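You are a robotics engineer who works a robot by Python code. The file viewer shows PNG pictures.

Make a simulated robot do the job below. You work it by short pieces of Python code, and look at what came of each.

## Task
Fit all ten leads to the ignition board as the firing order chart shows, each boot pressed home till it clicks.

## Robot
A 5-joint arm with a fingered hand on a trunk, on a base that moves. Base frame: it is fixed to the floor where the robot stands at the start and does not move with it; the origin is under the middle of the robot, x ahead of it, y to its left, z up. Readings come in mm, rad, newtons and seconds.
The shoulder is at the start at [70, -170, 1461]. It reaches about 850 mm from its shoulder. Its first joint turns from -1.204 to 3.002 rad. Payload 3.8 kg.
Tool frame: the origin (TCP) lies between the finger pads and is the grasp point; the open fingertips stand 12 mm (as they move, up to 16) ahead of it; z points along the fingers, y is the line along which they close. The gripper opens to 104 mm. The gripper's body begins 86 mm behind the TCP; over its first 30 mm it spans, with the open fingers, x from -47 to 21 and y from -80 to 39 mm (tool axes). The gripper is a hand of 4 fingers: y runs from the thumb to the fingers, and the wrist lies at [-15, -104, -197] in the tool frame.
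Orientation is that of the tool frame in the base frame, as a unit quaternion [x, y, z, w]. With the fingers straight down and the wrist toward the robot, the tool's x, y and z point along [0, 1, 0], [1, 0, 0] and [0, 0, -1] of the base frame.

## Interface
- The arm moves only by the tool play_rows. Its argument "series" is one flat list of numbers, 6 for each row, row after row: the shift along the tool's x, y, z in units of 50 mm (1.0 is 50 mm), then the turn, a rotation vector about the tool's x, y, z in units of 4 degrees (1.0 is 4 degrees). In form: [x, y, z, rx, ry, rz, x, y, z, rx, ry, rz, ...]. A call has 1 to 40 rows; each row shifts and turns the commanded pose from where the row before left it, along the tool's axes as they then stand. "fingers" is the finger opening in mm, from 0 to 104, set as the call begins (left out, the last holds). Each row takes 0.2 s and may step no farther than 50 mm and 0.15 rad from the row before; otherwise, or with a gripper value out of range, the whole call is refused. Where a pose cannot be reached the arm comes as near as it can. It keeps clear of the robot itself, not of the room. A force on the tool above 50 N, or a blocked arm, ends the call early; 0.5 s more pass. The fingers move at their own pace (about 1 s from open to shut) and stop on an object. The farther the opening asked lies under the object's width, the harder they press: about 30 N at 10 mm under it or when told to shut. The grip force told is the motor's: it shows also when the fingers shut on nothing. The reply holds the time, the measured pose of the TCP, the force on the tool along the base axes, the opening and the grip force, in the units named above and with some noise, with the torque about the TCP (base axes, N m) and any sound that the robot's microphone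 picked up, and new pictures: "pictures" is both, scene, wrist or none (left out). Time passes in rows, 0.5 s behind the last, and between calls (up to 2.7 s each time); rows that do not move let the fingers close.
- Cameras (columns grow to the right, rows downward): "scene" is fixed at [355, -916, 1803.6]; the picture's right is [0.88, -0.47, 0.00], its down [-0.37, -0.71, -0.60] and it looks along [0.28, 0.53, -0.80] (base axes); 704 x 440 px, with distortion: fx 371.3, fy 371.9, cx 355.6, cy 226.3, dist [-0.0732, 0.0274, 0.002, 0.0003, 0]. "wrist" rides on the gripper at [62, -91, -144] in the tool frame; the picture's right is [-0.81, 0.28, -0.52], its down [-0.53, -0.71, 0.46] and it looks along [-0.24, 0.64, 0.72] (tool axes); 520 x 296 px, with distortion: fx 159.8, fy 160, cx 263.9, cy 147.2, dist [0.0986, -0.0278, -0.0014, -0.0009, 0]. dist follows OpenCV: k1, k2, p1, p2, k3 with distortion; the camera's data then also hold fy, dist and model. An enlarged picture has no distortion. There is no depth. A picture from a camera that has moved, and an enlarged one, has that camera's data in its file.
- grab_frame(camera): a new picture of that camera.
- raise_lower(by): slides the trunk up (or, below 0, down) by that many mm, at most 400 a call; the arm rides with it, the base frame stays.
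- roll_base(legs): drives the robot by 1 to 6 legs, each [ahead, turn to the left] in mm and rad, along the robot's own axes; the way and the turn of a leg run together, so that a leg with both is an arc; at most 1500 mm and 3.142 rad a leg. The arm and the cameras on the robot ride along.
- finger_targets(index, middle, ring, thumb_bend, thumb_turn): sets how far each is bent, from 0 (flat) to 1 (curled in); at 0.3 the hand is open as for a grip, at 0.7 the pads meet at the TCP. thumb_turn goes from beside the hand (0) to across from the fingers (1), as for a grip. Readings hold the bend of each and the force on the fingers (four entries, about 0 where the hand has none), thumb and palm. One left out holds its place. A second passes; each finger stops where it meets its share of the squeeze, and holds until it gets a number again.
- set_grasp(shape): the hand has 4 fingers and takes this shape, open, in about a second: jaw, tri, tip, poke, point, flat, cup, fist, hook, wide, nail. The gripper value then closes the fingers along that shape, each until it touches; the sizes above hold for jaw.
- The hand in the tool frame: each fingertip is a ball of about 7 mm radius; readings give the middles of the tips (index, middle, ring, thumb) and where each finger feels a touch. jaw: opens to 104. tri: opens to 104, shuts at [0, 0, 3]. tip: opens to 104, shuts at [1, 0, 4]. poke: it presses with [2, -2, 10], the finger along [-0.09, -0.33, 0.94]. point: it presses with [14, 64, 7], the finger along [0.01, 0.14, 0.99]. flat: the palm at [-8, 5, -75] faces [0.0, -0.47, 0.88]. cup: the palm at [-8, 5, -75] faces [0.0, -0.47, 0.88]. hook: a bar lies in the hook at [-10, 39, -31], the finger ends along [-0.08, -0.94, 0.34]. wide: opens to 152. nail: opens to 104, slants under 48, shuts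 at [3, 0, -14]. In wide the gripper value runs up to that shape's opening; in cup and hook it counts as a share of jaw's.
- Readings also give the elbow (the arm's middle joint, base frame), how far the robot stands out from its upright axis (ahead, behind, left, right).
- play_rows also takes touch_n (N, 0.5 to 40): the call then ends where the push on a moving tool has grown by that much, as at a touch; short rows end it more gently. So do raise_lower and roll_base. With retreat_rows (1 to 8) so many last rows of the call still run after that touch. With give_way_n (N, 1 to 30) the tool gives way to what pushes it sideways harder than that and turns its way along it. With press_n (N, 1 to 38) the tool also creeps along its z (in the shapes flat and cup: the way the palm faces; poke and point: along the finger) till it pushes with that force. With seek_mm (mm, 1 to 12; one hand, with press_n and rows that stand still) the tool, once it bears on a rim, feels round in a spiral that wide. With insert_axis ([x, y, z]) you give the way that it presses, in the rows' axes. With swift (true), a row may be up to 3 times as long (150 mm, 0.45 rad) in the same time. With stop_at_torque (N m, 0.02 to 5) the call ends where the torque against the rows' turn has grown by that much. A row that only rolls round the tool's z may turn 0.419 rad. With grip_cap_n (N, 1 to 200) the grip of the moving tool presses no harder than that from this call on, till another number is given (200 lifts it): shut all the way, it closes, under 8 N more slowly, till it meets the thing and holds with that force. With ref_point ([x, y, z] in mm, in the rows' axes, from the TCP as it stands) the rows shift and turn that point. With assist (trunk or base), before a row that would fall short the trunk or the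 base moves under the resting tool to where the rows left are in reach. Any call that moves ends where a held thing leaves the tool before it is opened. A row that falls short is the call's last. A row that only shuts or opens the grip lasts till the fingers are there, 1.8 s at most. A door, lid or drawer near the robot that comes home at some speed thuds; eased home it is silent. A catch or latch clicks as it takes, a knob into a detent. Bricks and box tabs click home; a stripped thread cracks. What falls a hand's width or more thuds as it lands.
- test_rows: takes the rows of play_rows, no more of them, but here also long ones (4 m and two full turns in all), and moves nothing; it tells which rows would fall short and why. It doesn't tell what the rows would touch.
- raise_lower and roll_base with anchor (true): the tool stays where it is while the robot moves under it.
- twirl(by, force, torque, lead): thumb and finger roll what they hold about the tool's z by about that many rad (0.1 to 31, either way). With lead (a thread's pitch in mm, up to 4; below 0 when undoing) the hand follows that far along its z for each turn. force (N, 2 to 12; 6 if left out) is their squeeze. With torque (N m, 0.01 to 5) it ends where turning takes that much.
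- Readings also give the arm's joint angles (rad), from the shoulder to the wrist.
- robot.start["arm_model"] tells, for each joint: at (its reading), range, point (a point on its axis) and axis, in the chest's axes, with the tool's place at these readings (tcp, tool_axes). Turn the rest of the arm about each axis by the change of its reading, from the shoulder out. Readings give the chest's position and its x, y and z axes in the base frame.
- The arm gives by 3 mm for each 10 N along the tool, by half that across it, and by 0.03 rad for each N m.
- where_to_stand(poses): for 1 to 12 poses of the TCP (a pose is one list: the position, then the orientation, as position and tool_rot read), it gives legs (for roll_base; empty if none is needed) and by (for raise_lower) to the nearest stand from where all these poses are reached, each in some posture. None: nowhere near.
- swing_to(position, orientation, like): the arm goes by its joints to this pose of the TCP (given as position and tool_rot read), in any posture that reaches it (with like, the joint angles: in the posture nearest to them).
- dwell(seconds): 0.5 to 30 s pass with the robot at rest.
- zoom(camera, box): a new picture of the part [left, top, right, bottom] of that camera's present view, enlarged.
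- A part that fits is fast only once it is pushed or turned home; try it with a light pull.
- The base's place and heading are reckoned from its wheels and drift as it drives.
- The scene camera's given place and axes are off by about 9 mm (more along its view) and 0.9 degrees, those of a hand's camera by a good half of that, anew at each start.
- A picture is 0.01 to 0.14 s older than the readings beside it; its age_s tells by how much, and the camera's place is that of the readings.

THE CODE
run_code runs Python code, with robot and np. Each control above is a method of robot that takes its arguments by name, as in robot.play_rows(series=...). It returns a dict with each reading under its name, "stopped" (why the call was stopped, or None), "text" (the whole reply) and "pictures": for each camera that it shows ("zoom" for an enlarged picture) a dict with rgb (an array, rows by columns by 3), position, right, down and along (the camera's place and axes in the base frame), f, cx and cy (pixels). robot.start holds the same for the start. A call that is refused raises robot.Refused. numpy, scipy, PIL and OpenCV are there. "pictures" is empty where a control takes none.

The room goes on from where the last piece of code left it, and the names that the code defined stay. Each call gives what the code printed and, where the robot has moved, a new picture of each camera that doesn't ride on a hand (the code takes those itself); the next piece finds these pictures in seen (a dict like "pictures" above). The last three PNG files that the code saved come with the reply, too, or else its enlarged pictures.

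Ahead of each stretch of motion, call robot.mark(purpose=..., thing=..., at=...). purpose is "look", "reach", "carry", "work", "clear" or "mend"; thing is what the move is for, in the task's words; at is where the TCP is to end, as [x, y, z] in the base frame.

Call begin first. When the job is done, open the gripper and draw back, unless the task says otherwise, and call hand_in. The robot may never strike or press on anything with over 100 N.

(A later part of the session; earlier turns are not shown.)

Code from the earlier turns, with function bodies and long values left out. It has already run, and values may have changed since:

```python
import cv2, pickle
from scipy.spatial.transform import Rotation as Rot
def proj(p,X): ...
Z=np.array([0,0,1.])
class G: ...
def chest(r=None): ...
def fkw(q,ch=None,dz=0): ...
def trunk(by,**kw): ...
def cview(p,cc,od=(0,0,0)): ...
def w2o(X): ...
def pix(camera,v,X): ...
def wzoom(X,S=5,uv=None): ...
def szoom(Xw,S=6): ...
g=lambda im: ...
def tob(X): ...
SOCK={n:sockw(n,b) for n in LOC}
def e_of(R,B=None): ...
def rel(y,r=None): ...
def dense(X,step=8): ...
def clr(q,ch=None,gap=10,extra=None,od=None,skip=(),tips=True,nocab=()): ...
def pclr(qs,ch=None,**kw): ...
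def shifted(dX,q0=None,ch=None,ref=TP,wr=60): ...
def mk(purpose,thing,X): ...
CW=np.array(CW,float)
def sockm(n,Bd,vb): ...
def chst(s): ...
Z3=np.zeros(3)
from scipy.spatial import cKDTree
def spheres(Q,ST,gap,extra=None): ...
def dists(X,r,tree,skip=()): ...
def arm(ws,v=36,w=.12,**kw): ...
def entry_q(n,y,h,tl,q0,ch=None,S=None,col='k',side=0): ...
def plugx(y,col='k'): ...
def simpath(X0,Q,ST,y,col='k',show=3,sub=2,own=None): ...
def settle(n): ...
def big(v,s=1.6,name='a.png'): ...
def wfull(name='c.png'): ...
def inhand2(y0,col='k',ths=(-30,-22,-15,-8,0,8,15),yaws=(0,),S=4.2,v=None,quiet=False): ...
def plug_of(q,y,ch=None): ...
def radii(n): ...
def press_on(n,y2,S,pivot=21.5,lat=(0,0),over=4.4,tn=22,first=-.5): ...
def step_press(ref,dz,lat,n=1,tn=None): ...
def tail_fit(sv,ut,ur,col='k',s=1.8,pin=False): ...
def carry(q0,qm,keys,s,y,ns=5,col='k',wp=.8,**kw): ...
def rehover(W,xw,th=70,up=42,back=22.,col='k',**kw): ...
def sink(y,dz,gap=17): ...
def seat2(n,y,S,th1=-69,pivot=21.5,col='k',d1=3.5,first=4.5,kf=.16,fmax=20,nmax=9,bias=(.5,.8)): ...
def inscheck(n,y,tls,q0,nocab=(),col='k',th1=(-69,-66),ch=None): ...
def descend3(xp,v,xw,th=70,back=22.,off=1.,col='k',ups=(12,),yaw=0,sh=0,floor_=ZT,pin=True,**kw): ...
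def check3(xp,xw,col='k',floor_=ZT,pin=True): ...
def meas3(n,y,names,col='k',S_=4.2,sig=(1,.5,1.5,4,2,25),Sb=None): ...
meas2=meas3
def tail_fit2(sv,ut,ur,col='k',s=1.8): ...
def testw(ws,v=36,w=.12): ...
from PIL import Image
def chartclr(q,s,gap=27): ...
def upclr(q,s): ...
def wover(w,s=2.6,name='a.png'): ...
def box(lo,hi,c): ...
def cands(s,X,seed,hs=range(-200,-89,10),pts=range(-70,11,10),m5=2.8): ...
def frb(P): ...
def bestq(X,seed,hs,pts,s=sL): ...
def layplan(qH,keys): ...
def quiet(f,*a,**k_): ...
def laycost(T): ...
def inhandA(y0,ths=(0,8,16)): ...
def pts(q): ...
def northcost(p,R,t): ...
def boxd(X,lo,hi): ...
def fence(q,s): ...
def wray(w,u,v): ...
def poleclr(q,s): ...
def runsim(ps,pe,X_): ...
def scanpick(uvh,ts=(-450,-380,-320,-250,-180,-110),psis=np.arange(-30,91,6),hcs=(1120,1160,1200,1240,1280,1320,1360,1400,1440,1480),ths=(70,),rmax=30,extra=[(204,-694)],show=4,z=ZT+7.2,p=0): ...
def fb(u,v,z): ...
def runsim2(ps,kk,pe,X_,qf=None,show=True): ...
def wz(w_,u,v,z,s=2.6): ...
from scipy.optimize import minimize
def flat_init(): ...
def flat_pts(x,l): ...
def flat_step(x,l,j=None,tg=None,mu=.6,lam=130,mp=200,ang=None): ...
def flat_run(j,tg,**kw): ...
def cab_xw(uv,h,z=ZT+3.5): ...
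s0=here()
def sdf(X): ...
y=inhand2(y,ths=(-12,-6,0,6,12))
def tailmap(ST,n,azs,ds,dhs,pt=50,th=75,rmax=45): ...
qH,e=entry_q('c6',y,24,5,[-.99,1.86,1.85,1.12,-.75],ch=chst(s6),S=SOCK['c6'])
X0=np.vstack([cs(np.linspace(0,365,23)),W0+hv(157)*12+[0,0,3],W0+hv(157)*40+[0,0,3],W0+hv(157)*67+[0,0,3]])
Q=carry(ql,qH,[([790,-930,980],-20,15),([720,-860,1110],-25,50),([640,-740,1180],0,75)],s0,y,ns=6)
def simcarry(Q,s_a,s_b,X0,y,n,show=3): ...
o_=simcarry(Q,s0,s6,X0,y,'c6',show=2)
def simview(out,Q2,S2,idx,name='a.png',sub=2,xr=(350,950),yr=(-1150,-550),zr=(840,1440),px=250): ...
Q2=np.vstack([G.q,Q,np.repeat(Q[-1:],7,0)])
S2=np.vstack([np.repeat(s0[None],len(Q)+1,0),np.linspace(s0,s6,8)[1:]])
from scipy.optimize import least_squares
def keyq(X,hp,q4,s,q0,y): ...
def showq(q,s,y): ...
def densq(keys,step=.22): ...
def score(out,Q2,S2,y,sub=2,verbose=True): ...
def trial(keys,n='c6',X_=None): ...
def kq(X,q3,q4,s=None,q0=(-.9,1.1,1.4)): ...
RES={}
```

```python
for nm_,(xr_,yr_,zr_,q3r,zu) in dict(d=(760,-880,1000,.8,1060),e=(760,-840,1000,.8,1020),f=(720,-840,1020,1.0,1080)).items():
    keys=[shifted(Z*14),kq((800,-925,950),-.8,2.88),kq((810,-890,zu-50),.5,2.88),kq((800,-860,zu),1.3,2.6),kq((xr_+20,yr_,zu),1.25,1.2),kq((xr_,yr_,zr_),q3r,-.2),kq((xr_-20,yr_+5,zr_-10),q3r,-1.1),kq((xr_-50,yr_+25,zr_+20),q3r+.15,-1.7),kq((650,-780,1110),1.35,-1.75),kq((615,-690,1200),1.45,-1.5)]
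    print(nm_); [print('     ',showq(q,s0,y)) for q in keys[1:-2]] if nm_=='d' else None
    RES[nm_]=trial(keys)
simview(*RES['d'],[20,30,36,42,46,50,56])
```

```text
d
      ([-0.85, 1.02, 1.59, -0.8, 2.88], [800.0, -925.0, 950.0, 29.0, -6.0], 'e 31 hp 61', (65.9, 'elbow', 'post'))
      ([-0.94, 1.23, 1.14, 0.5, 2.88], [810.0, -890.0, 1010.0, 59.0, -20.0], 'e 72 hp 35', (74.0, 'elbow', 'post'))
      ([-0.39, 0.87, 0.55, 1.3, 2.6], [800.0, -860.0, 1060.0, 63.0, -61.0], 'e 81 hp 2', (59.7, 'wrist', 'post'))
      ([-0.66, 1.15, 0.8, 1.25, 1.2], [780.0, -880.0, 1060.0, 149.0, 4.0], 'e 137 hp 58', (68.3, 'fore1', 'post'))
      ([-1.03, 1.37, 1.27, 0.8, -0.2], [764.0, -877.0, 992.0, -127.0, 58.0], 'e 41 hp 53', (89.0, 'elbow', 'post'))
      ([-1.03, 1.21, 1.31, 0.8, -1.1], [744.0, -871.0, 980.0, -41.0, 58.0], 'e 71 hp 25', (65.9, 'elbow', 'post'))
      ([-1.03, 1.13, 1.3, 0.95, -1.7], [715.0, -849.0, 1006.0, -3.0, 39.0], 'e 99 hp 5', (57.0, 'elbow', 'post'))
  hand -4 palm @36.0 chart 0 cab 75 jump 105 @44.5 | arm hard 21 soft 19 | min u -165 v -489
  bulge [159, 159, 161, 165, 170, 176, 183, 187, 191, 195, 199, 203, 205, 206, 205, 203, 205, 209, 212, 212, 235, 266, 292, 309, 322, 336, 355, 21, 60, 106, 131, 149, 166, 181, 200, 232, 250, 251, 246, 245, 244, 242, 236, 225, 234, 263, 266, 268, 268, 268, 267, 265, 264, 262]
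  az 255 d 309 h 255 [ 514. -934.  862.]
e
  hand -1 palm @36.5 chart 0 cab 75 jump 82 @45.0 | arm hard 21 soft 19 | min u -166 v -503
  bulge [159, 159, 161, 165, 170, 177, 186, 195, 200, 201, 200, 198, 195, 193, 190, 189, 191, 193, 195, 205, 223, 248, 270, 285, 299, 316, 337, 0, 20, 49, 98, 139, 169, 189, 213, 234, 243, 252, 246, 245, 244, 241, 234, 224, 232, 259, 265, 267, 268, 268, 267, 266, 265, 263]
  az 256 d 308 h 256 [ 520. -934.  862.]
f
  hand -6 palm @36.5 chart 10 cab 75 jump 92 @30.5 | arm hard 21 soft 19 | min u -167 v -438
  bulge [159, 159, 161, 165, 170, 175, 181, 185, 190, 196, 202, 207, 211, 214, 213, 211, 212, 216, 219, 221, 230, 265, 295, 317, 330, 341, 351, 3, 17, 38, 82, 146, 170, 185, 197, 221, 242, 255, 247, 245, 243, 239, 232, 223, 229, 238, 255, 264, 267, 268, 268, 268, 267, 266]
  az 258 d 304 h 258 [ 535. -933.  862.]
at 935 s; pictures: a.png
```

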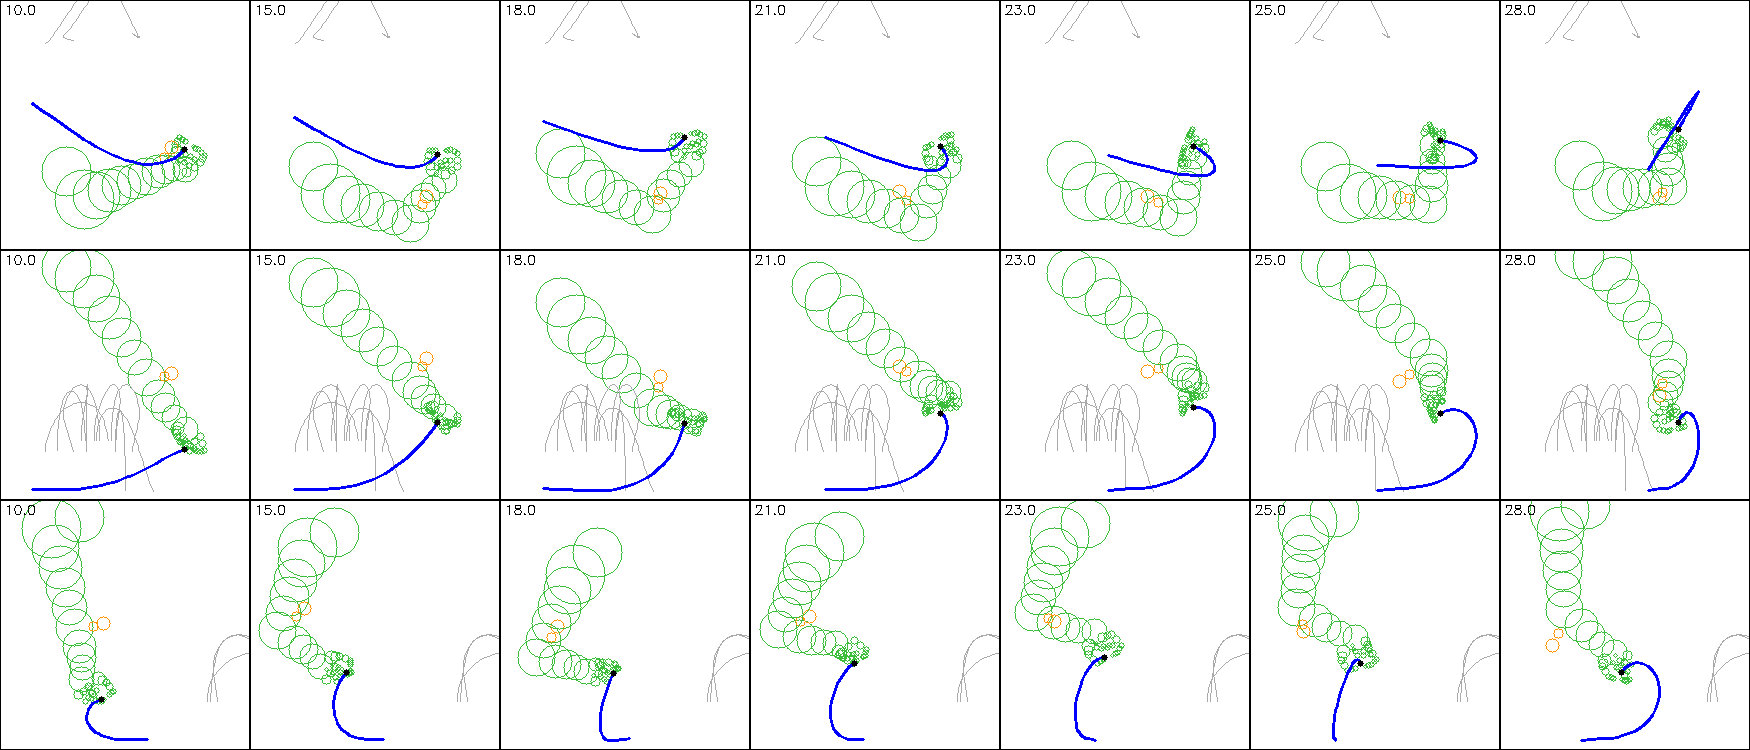

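```python
top=qH+[0,-.06,.02,.03,-.38]
C_=dict(
 g=[(-.6,.88,1.45,-1.0,2.88),(-.78,1.02,1.25,0.,2.88),(-.8,1.05,.95,1.1,2.55),(-.9,1.15,1.0,1.1,1.1),(-1.03,1.24,1.3,.95,-.3),(-1.03,1.22,1.4,.95,-1.2),(-1.03,1.45,1.55,1.2,-1.45)],
 h=[(-.6,.88,1.45,-1.0,2.88),(-.75,.98,1.25,0.,2.88),(-.75,.98,.95,1.1,2.55),(-.88,1.08,1.0,1.1,1.1),(-1.03,1.16,1.28,.95,-.3),(-1.03,1.18,1.4,.95,-1.2),(-1.03,1.45,1.55,1.2,-1.45)],
 i=[(-.6,.88,1.45,-1.0,2.88),(-.75,.98,1.3,0.,2.88),(-.75,.98,1.05,1.0,2.55),(-.88,1.08,1.1,1.0,1.1),(-1.03,1.18,1.38,.85,-.3),(-1.03,1.22,1.5,.85,-1.2),(-1.03,1.5,1.62,1.15,-1.4)])
for nm_,ks in C_.items():
    keys=[shifted(Z*14)]+[np.array(q) for q in ks]+[top]
    print(nm_); [print('     ',showq(q,s0,y)) for q in keys[1:]] if nm_=='h' else None
    RES[nm_]=trial(keys)
```

```text
g
  hand -1 ring4 @34.0 chart 32 cab 73 jump 81 @25.5 | arm hard 21 soft 19 | min u -153 v -442
  bulge [159, 160, 163, 167, 172, 176, 180, 184, 189, 195, 202, 210, 216, 220, 222, 222, 225, 246, 271, 296, 316, 333, 349, 5, 23, 57, 123, 159, 174, 195, 224, 242, 248, 252, 261, 262, 262, 262, 262, 262, 262, 265, 268, 272]
  az 260 d 272 h 260 [ 550. -904.  862.]
h
      ([-0.6, 0.88, 1.45, -1.0, 2.88], [832.0, -941.0, 939.0, 12.0, -11.0], 'e 13 hp 57', (66.5, 'idx1', 'table'))
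      ([-0.75, 0.98, 1.25, 0.0, 2.88], [822.0, -883.0, 947.0, 37.0, -21.0], 'e 48 hp 38', (52.6, 'ring3', 'table'))
      ([-0.75, 0.98, 0.95, 1.1, 2.55], [727.0, -852.0, 1043.0, 73.0, -48.0], 'e 89 hp 12', (58.6, 'wrist', 'post'))
      ([-0.88, 1.08, 1.0, 1.1, 1.1], [685.0, -898.0, 999.0, 151.0, 2.0], 'e 142 hp 63', (43.6, 'wrist', 'post'))
      ([-1.03, 1.16, 1.28, 0.95, -0.3], [684.0, -878.0, 972.0, -149.0, 63.0], 'e 40 hp 49', (60.4, 'elbow', 'post'))
      ([-1.03, 1.18, 1.4, 0.95, -1.2], [699.0, -816.0, 1006.0, -14.0, 64.0], 'e 78 hp 16', (62.6, 'elbow', 'post'))
      ([-1.03, 1.45, 1.55, 1.2, -1.45], [671.0, -713.0, 1108.0, 39.0, 52.0], 'e 114 hp -2', (103.6, 'elbow', 'post'))
      ([-0.98, 1.85, 1.82, 1.32, -1.19], [588.0, -630.0, 1200.0, 82.0, 64.0], 'e 129 hp 1', (170.6, 'cam', 'chart'))
  hand -1 ring4 @34.0 chart 53 cab 73 jump 75 @25.0 | arm hard 21 soft 19 | min u -160 v -447
  bulge [159, 160, 163, 168, 173, 177, 180, 185, 190, 197, 205, 212, 218, 223, 225, 226, 228, 239, 264, 288, 308, 326, 342, 1, 31, 86, 137, 163, 175, 198, 222, 239, 245, 251, 261, 262, 262, 262, 262, 262, 262, 265, 268, 272]
  az 260 d 272 h 260 [ 550. -904.  862.]
i
  hand -1 ring4 @33.0 chart 65 cab 73 jump 255 @25.0 | arm hard 21 soft 19 | min u -167 v -443
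  bulge [159, 160, 163, 168, 173, 177, 181, 188, 195, 203, 211, 218, 224, 229, 231, 233, 236, 251, 274, 294, 310, 324, 339, 351, 356, 140, 165, 177, 192, 217, 238, 244, 250, 261, 262, 262, 262, 262, 262, 262, 265, 268, 272]
  az 260 d 272 h 260 [ 550. -904.  862.]
at 935 s; pictures: none, as the robot has not moved
```

```python
keys=[shifted(Z*14)]+[(np.array(a)+np.array(b))/2 for a,b in zip(C_['g'],C_['h'])]+[top]; o_,Q2,S2=trial(keys)
Qk=densq([G.q]+keys,.2); i5=int(np.argmin(np.abs(Qk[:,4]+.35)+(Qk[:,3]<0)*9)); print(len(Qk),i5,Qk[i5].round(2)); testw(Qk[1:i5+1],v=32,w=.14)
mk('carry','blue lead 6 to cylinder 6',fkw(qH,chst(s6))[0])
r=arm(list(Qk[1:i5+1]),v=32,w=.14); print(r['finger forces'])
wfull('a.png'); sv=szoom(np.array([660,-850,950]),2.2); big(sv,1.4,'b.png')
```

```text
hand -1 ring4 @34.0 chart 42 cab 73 jump 70 @25.0 | arm hard 21 soft 19 | min u -155 v -444
  bulge [159, 160, 163, 168, 173, 176, 180, 184, 190, 196, 203, 211, 217, 222, 224, 224, 226, 242, 268, 292, 313, 330, 347, 5, 27, 72, 131, 161, 175, 197, 223, 241, 246, 251, 261, 262, 262, 262, 262, 262, 262, 265, 268, 272]
  az 260 d 272 h 260 [ 550. -904.  862.]
38 27 [-1.03  1.2   1.3   0.95 -0.34]
39 every row is in reach
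fingertips at the last pose, as now bent (base frame): [[693.0, -864.0, 999.0], [691.0, -888.0, 1035.0], [699.0, -887.0, 1051.0], [709.0, -883.0, 999.0]]
t 943.3 stop None pos [ 708.6 -865.2  991.3] F [-0.6, -0.4, 0.5] M [0.03, -0.01, 0.0] gap 7.4 grip 26.1 hc 1475.2 psi 48.3 {'touch': [[2.7, 6.4, -9.1], None, None, [2.9, -9.0, -10.8]], 'stops so far': 2}
[22.4, 0.0, 0.0, 0.0, 22.3, 0.0]
at 943 s; pictures: scene, a.png, b.png
```

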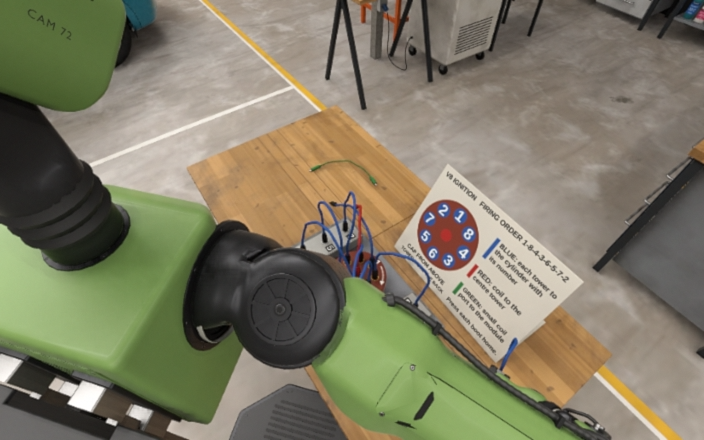

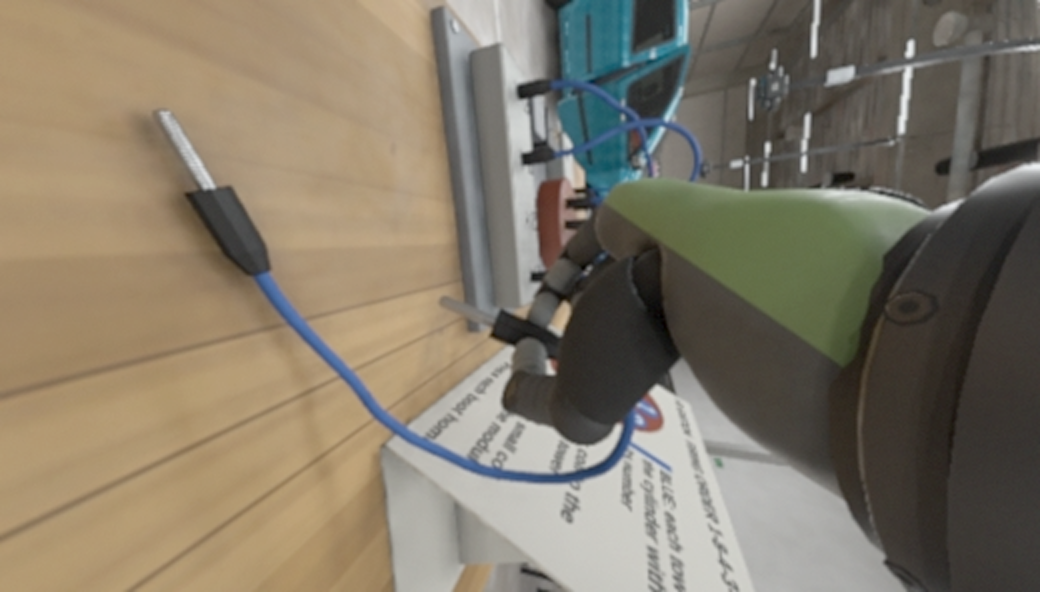

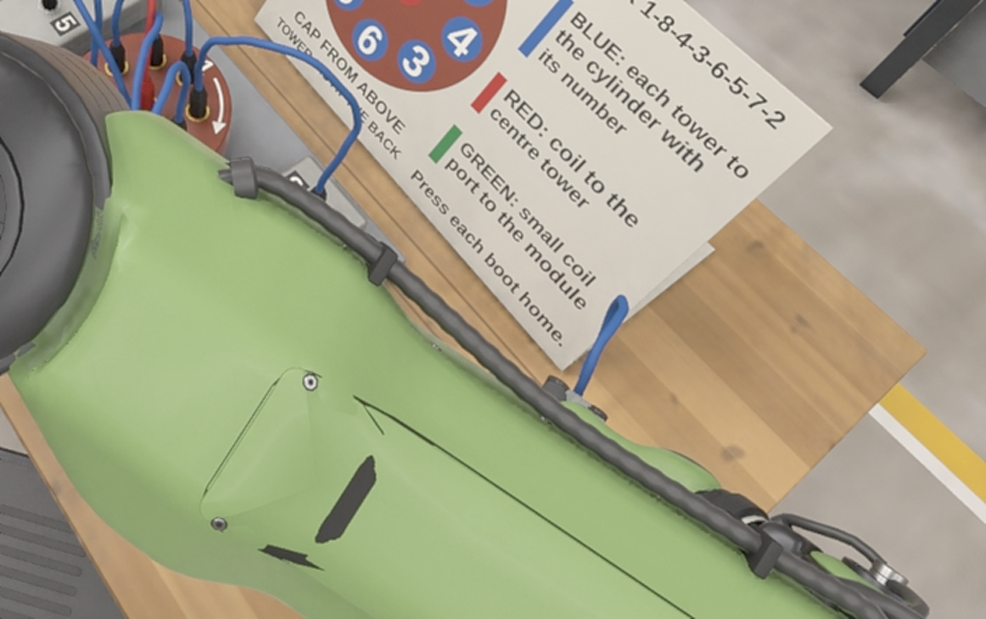

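```python
y=inhand2(y,ths=(-12,-6,0,6,12),yaws=(-6,0,6)); rel(y)
print([(round(r_['time_s']),r_['finger_gap']) for r_ in G.log if 780<r_['time_s']<840 and r_['finger_gap']<14])
```

```text
in hand [ 22.1  -1.9  -6.6 -77.7  -1.6  -2.2] ([82], 0.03)
   index back 19.3 boot outward by 2.3 side 11.5
   middle back 41.6 boot outward by 45.1 side -1.2
   thumb back 20.2 boot outward by 3.9 side -12.2
[(784, 7.6), (788, 7.5), (790, 7.5), (792, 7.4), (793, 7.4), (794, 7.5), (796, 7.5), (796, 7.6), (797, 7.6), (798, 7.3), (813, 9.4), (816, 9.9), (822, 9.2), (825, 9.1), (828, 9.1), (829, 9.1), (831, 9.1), (832, 9.1), (834, 9.6), (835, 9.8), (836, 10.1), (837, 10.0), (837, 10.2), (838, 8.6)]
at 943 s; pictures: a.png
```

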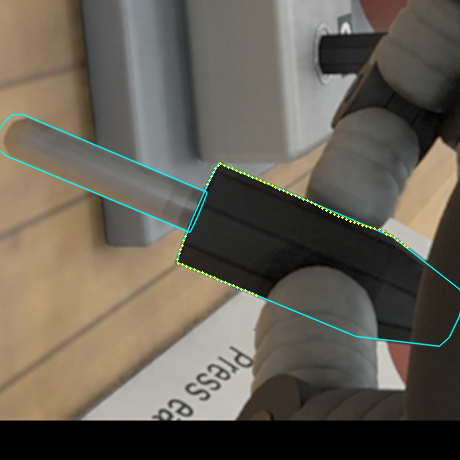

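```python
r=arm(list(Qk[i5+1:]),v=28,w=.12); print(r['finger forces'])
wfull('b.png'); sv=szoom(np.array([560,-760,1050]),1.8); big(sv,1.4,'c.png'); y=inhand2(y,ths=(-12,-6,0,6,12)); rel(y)
```

```text
t 947.7 stop None pos [ 580.3 -636.  1218.1] F [-1.0, -1.1, -0.8] M [0.04, 0.0, -0.03] gap 7.4 grip 26.1 hc 1475.2 psi 48.3 {'touch': [[1.7, 6.3, -8.4], None, None, [3.6, -9.0, -11.2]], 'stops so far': 2}
[23.2, 0.0, 0.1, 0.1, 23.5, 0.0]
in hand [ 21.3  -1.3  -2.5 -68.7  -1.2  -9.8] ([85], 0.13)
   index back 20.6 boot outward by 3.5 side 12.0
   middle back 48.9 boot outward by 42.1 side -1.7
   thumb back 21.5 boot outward by 4.7 side -12.7
at 949 s; pictures: scene, b.png, c.png, a.png
```

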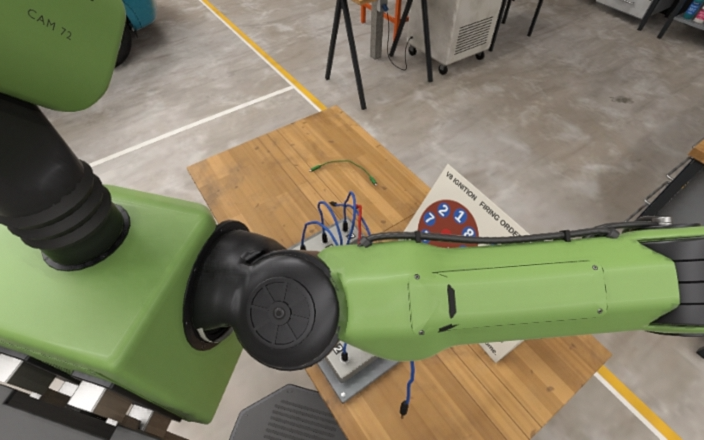

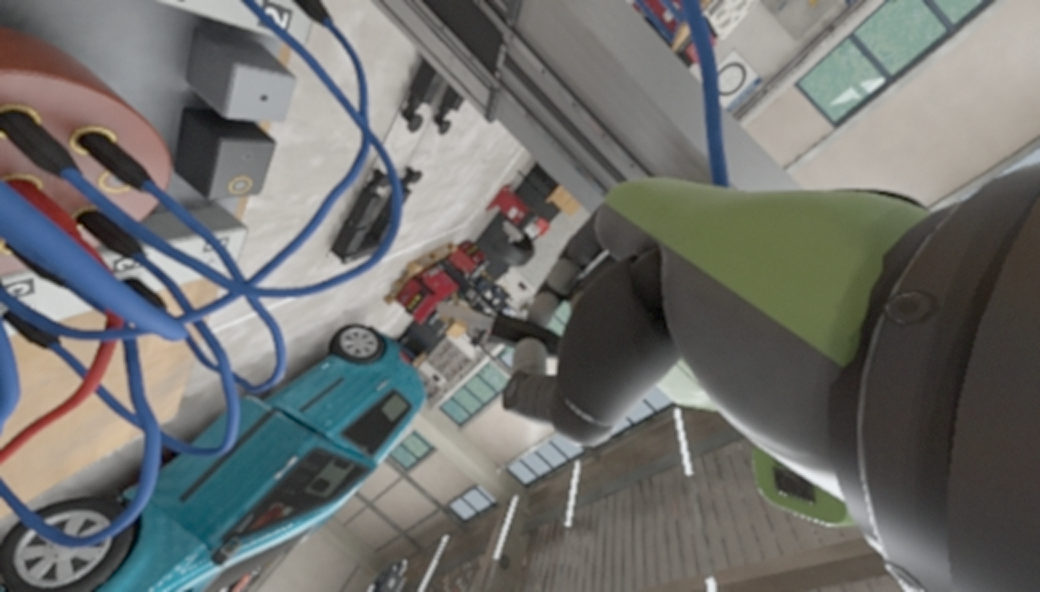

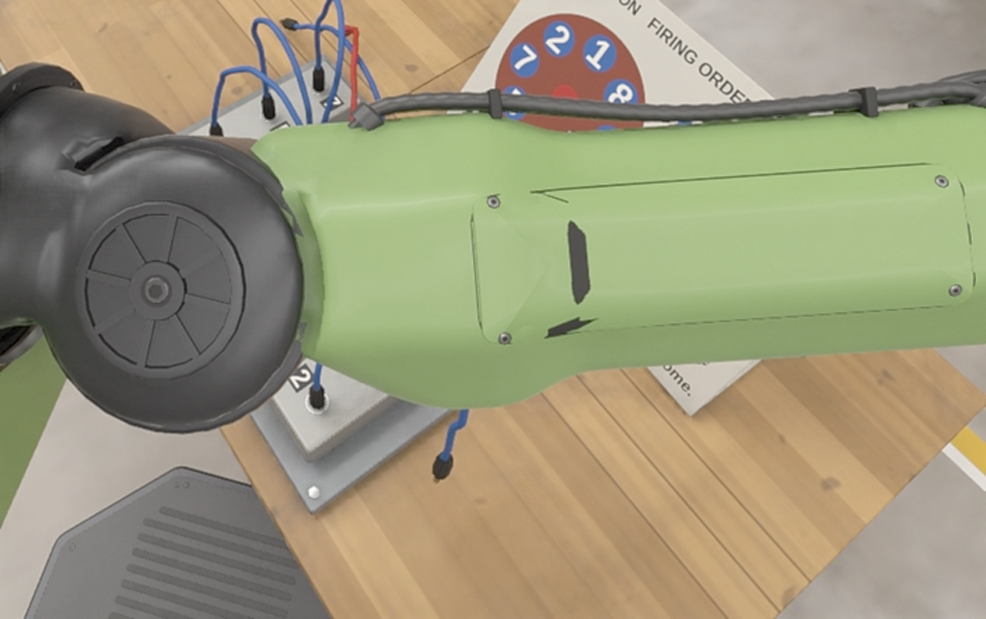

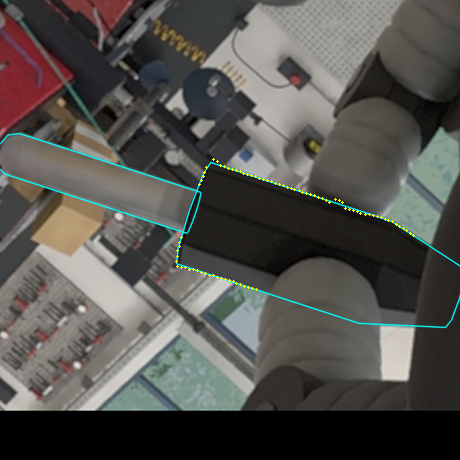

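```python
def wcab(s=2.4,name='b.png'):
    w_=cview(dict(robot.grab_frame(camera='wrist')['pictures']['wrist']),CW); im=cv2.resize(g(w_['rgb']),None,fx=s,fy=s,interpolation=cv2.INTER_CUBIC)
    for k_,C in G.cab.items():
        for i,X in enumerate(dense(C,10)):
            Xo=w2o(X); z=(Xo-w_['position'])@w_['along']; x_=(Xo-w_['position'])@w_['right']/max(z,1); y_=(Xo-w_['position'])@w_['down']/max(z,1)
            if z>20 and x_*x_+y_*y_<3.2:
                u=pix('wrist',w_,Xo)*s+(s-1)/2; cv2.circle(im,(int(u[0]),int(u[1])),2,(255,255,0),-1)
                if i%14==7: cv2.putText(im,k_,(int(u[0])+3,int(u[1])),0,.5,(0,255,0),1)
    Image.fromarray(im).save(name); G.wv=w_; return w_
w_=wcab(); print(w_['position'].round())
qH,e=entry_q('c6',y,24,4,qH,ch=chst(s6),S=SOCK['c6']); print(qH.round(2),e)
for hc in (1476,1400,1340,1300,1264): print(hc,clr(G.q,chst(np.r_[s0[:3],hc]),od=Z3,extra=plugx(y)))
print(pclr(densq([G.q,qH],.1),ch=chst(s6),od=Z3,extra=plugx(y)))
```

```text
[ 729. -716. 1189.]
[-0.97  1.9   1.8   1.29 -0.79] 113.00903621468933
1476 ((170.9, 'cam', 'chart'), (77.2, 'plug', '4'))
1400 ((132.6, 'cam', 'chart'), (53.3, 'idx1', '4'))
1340 ((93.6, 'plug', 'boot c4'), (35.8, 'th2', '8'))
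1300 ((59.0, 'idx2', 'boot c4'), (37.1, 'th2', '8'))
1264 ((30.7, 'idx2', 'boot c4'), (30.9, 'idx2', '4'))
((20.7, 'plug', 'bankR', 4), (19.3, 'th2', '8', 4))
at 952 s; pictures: b.png
```

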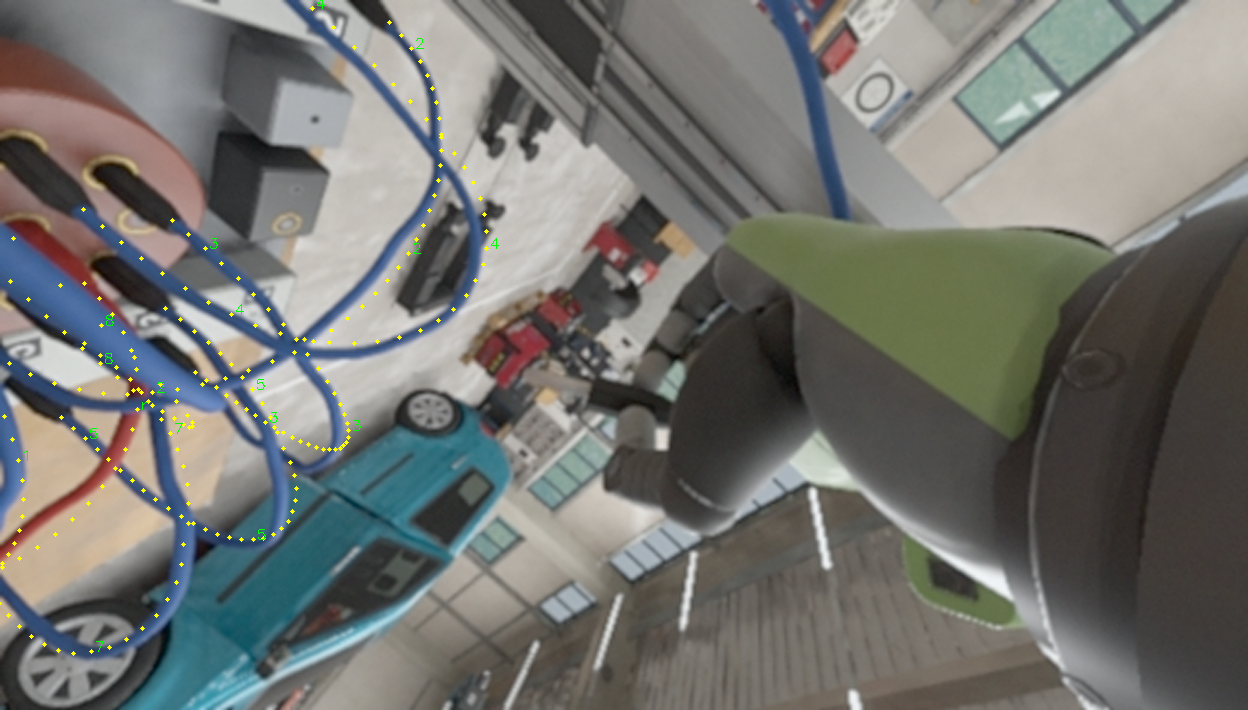

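```python
r=trunk(1265-chest()[0][2]); assert not r['stopped']
qH,e=entry_q('c6',y,24,5,qH); print(qH.round(2),e,clr(qH,extra=plugx(y)))
r=arm([qH],v=16,w=.09,still=1)
y=inhand2(y,ths=(-10,-5,0,5,10)); rel(y); wfull('c.png')
```

```text
t 957.3 stop None pos [ 579.6 -637.3 1008.8] F [0.5, 0.3, 0.0] M [0.0, 0.01, 0.04] gap 7.3 grip 26.0 hc 1265.2 psi 48.3 {'touch': [[3.2, 6.8, -8.7], None, None, [3.7, -8.8, -9.1]], 'stops so far': 2}
[-0.97  1.87  1.8   1.29 -0.79] 111.71929679157466 ((20.7, 'plug', 'bankR'), (20.4, 'th2', '8'))
t 958.9 stop None pos [ 591.9 -638.1  991.1] F [1.3, 0.8, 0.6] M [0.03, 0.01, 0.0] gap 7.3 grip 25.8 hc 1265.2 psi 48.3 {'touch': [[3.3, 6.5, -10.1], None, None, [3.7, -8.3, -10.2]], 'stops so far': 2}
in hand [ 21.3  -1.5  -2.1 -67.1  -1.8  -5.6] ([86], 0.14)
   index back 20.9 boot outward by 3.4 side 12.0
   middle back 50.2 boot outward by 41.0 side -2.0
   thumb back 21.6 boot outward by 4.5 side -12.7
at 959 s; pictures: scene, a.png, c.png
```

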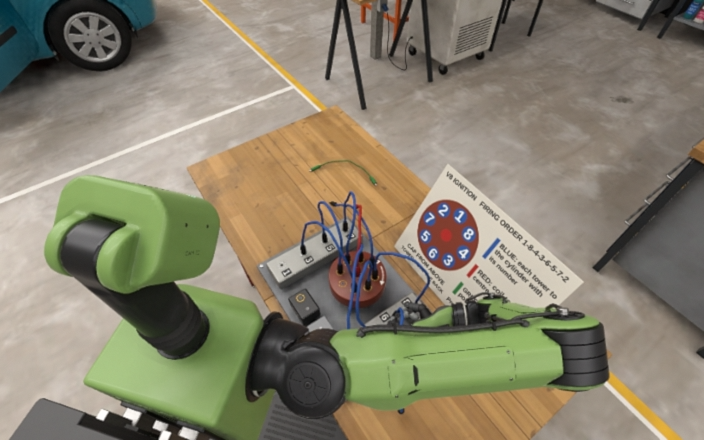

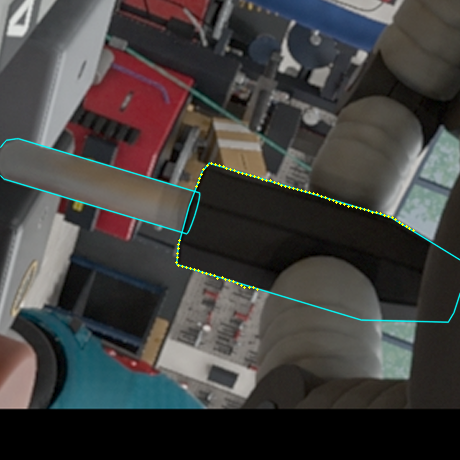

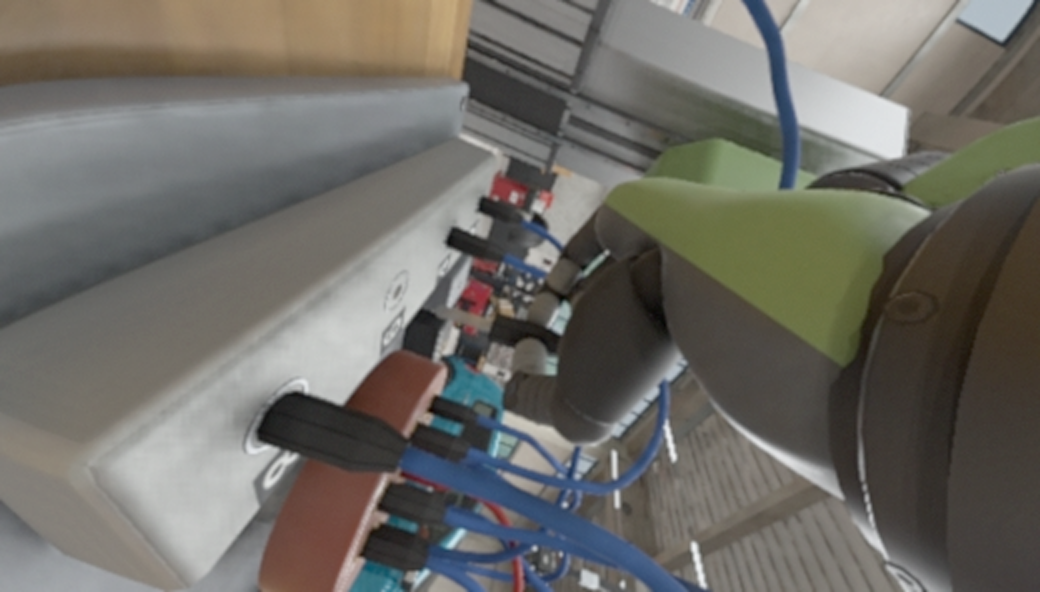

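```python
y,S=meas2('c6',y,['c6','c8','c4'])
vb=G.vb; im=cv2.resize(g(vb['rgb']),None,fx=2.4,fy=2.4,interpolation=cv2.INTER_CUBIC); aa=np.linspace(0,2*np.pi,40)
for n in ('c6','c8','c4'):
    for r_ in radii(n):
        for u in proj(vb,G.Bd[n]+np.c_[r_*np.cos(aa),r_*np.sin(aa),0*aa])*2.4+.7: cv2.circle(im,(int(u[0]),int(u[1])),1,(255,0,255),-1)
Image.fromarray(im).save('b.png'); sv=szoom(SOCK['c6']+[0,0,30],6); big(sv,1.3,'c.png')
```

```text
board [-2.9  3.7  0.6 -0.2  1.6 -0.8] [('c6', np.float64(0.35), np.float64(-1.3), 2.6), ('c8', np.float64(0.3), np.float64(-2.5), 0.0), ('c4', np.float64(0.33), np.float64(-1.8), 0.0)]
y [ 21.3  -1.4  -2.  -67.   -1.7  -5.9] [85] 0.13 ball-S [ 0.9 -0.2 24. ] dir [-0.04  0.11 -0.99] Sz -0.1
at 959 s; pictures: a.png, b.png, c.png
```

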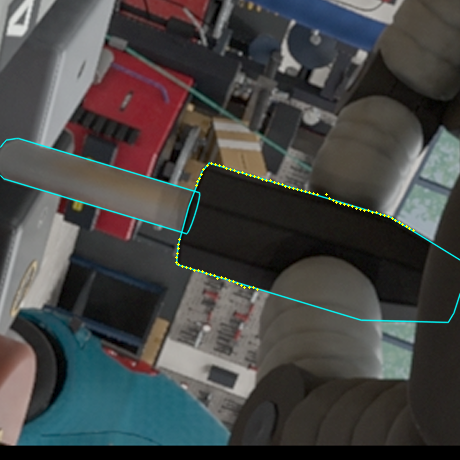

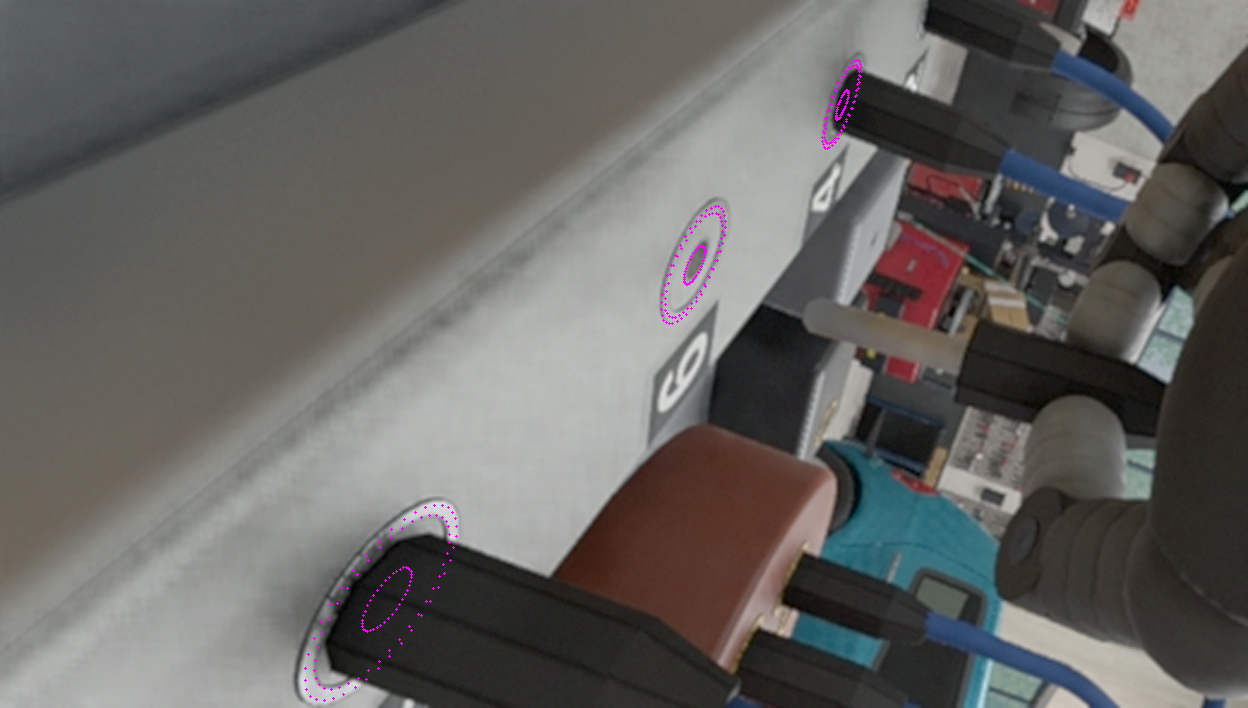

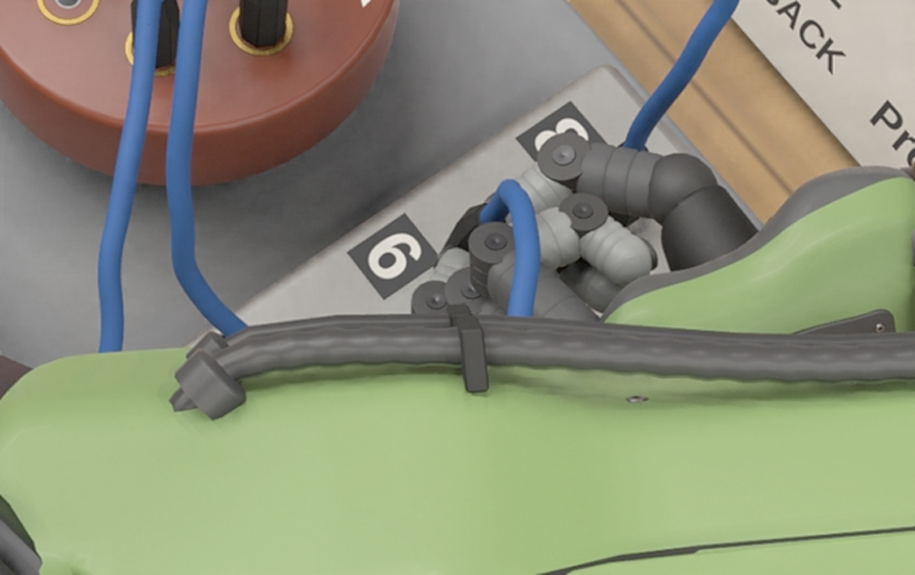

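```python
print(radii('c6'),radii('T6'),radii('coil'),radii('coilS'),radii('mod'))
def polar(v,X,rs,na=96):
    I=cv2.GaussianBlur(v['rgb'].astype(np.float32).mean(2),(0,0),.5); aa=np.linspace(0,2*np.pi,na,endpoint=False); O=np.stack([np.outer(rs,np.cos(aa)),np.outer(rs,np.sin(aa)),np.zeros((len(rs),na))],-1); U=proj(v,O+X).astype(np.float32)
    return cv2.remap(I,U[...,0],U[...,1],cv2.INTER_CUBIC)
vs={n:wzoom(G.Bd[n],6) for n in ('c8','c6','c4')}
rs=np.arange(0,17,.1); Image.fromarray(np.hstack([cv2.resize(np.clip((polar(vs[n],G.Bd[n],rs)-60)*1.6,0,255).astype(np.uint8),None,fx=4,fy=3,interpolation=cv2.INTER_CUBIC) for n in vs])).save('a.png')
ims=[]
for n in vs:
    u=proj(vs[n],G.Bd[n]); M=np.array([[3.4,0,260-3.4*u[0]],[0,3.4,330-3.4*u[1]]]); ims.append(cv2.warpAffine(g(vs[n]['rgb']),M,(520,660),flags=cv2.INTER_CUBIC))
Image.fromarray(np.hstack(ims)).save('b.png')
```

```text
(3.6, 9.85, 11.05) (3.55, 4.5, 8.65, 10.3) (3.55, 4.5, 8.65, 10.3) (3.1, 4.0) (3.1, 4.0)
at 959 s; pictures: a.png, b.png
```

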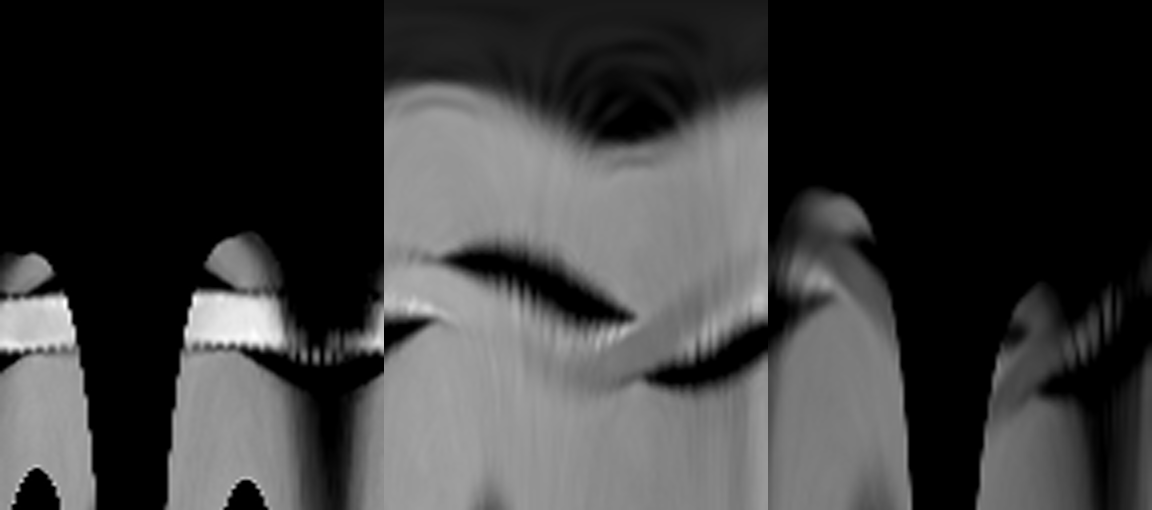

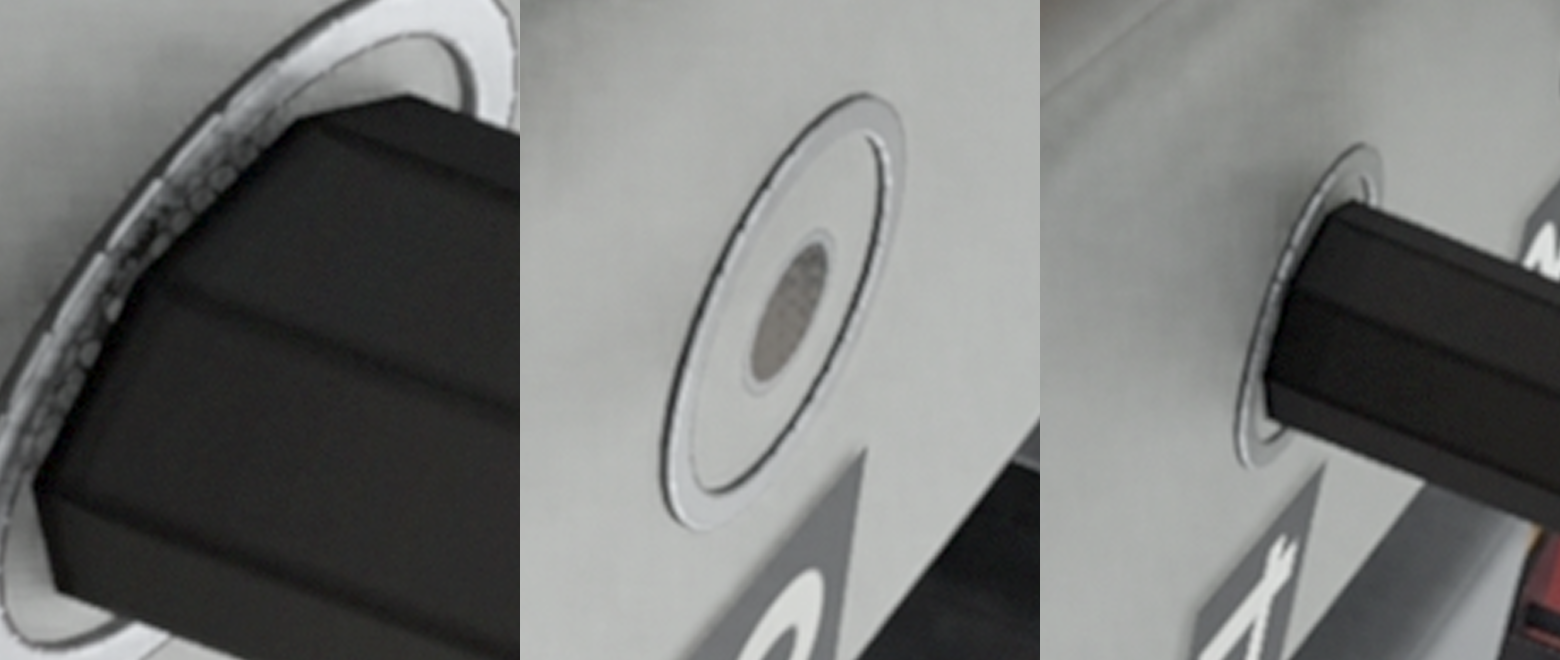

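```python
def grad_of(v):
    c=v.setdefault('cache',{})
    if '_gr' not in c:
        I=np.log(cv2.GaussianBlur(v['rgb'].astype(np.float32),(0,0),.7)+25); c['_gr']=(cv2.Sobel(I,cv2.CV_32F,1,0)/8,cv2.Sobel(I,cv2.CV_32F,0,1)/8)
    return c['_gr']
def washer(v,X,ri,ro,h):
    aa=np.linspace(0,2*np.pi,120,endpoint=False); e=np.c_[np.cos(aa),np.sin(aa),0*aa]; near=e@(v['position']-X)>0; out=[]
    for r_,z,m in ((ro,h,near|~near),(ri,h,near|~near),(ro,0,near),(ri,0,~near)):
        U=proj(v,X+e*r_+[0,0,z]); T=np.roll(U,-1,0)-np.roll(U,1,0); w=np.linalg.norm(T,axis=1); out.append((U[m],(np.c_[T[:,1],-T[:,0]]/w[:,None])[m],w[m]))
    return [np.concatenate(a) for a in zip(*out)]
def wscore(v,X,ri,ro,h):
    U,N,w=washer(v,X,ri,ro,h); gx,gy=grad_of(v); q=U.astype(np.float32)[None]; a=cv2.remap(gx,q[...,0],q[...,1],cv2.INTER_LINEAR)[0]*N[:,:1]+cv2.remap(gy,q[...,0],q[...,1],cv2.INTER_LINEAR)[0]*N[:,1:]
    return (w*np.sqrt(np.minimum(np.linalg.norm(a,axis=1),.2))).sum()/w.sum()
def washfit(vs,X0s,ri=9.8,ro=11.6,h=.55,rng=2.5):
    cen={}
    for n,v in vs.items():
        X=X0s[n]; d=X-v['position']; d/=np.linalg.norm(d); e1=np.cross(d,Z); e1/=np.linalg.norm(e1); e2=np.cross(e1,d); f=lambda x:-wscore(v,X+x[0]*e1+x[1]*e2+x[2]*d,ri,ro,h)
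        b=min((f([a,b_,c]),a,b_,c) for a in np.arange(-rng,rng+.01,.25) for b_ in np.arange(-1.6,1.61,.15) for c in (-4,0,4)); r=minimize(f,b[1:],method='Nelder-Mead',options=dict(xatol=.01,fatol=1e-6,initial_simplex=np.array(b[1:])+np.array([[0,0,0],[.2,0,0],[0,.15,0],[0,0,2]])))
        cen[n]=(X+r.x[0]*e1+r.x[1]*e2+r.x[2]*d,e1,e2,d); print(n,r.x.round(2),round(-r.fun,3))
    Xs={n:w2o(SOCK[n]) for n in SOCK}; c=np.mean([Xs[n] for n in vs],0); T=lambda x,X:(X-c)@Rot.from_rotvec(x[3:]/1000).as_matrix().T+c+x[:3]
    f=lambda x:np.r_[np.concatenate([[(T(x,Xs[n])-P)@e1/.15,(T(x,Xs[n])-P)@e2/.12,(T(x,Xs[n])-P)@d/2.] for n,(P,e1,e2,d) in cen.items()]),x[2]/1.5,x[3:5]/5,x[5]/12]
    r=least_squares(f,np.zeros(6)); print('pose',r.x.round(1),'res',r.fun.round(1)); Bd={n:T(r.x,Xs[n]) for n in SOCK}; ims=[]
    for n,v in vs.items():
        u=proj(v,Bd[n]); k_=min(3.4,520/(2.5*ro*v['f']/np.linalg.norm(Bd[n]-v['position']))); M=np.array([[k_,0,260-k_*u[0]],[0,k_,300-k_*u[1]]]); im=cv2.warpAffine(g(v['rgb']),M,(520,600),flags=cv2.INTER_CUBIC)
        for U in washer(v,Bd[n],ri,ro,h)[0][::2]: cv2.circle(im,tuple(int(round(a)) for a in M@np.r_[U,1]),1,(255,0,255),-1)
        ims.append(im)
    Image.fromarray(np.hstack(ims)).save('b.png'); return Bd,r.x
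Bd,xb=washfit(vs,G.Bd); S2=sockm('c6',Bd,vs['c6']); print((S2-S).round(2),S2[2])
```

```text
c8 [ 0.02 -0.66  0.62] 0.308
c6 [-0.92 -0.27 -0.31] 0.352
c4 [-1.58 -0.29 -0.57] 0.304
pose [ 0.8 -1.6  0.7 -0.4  2.8 -1.7] res [-0.4  0.7 -0.9  0.3 -1.3 -0.6  0.   0.5 -0.5  0.5 -0.1  0.6 -0.1]
[ 0.77 -1.62  0.04] 920.0683723479099
at 959 s; pictures: b.png
```

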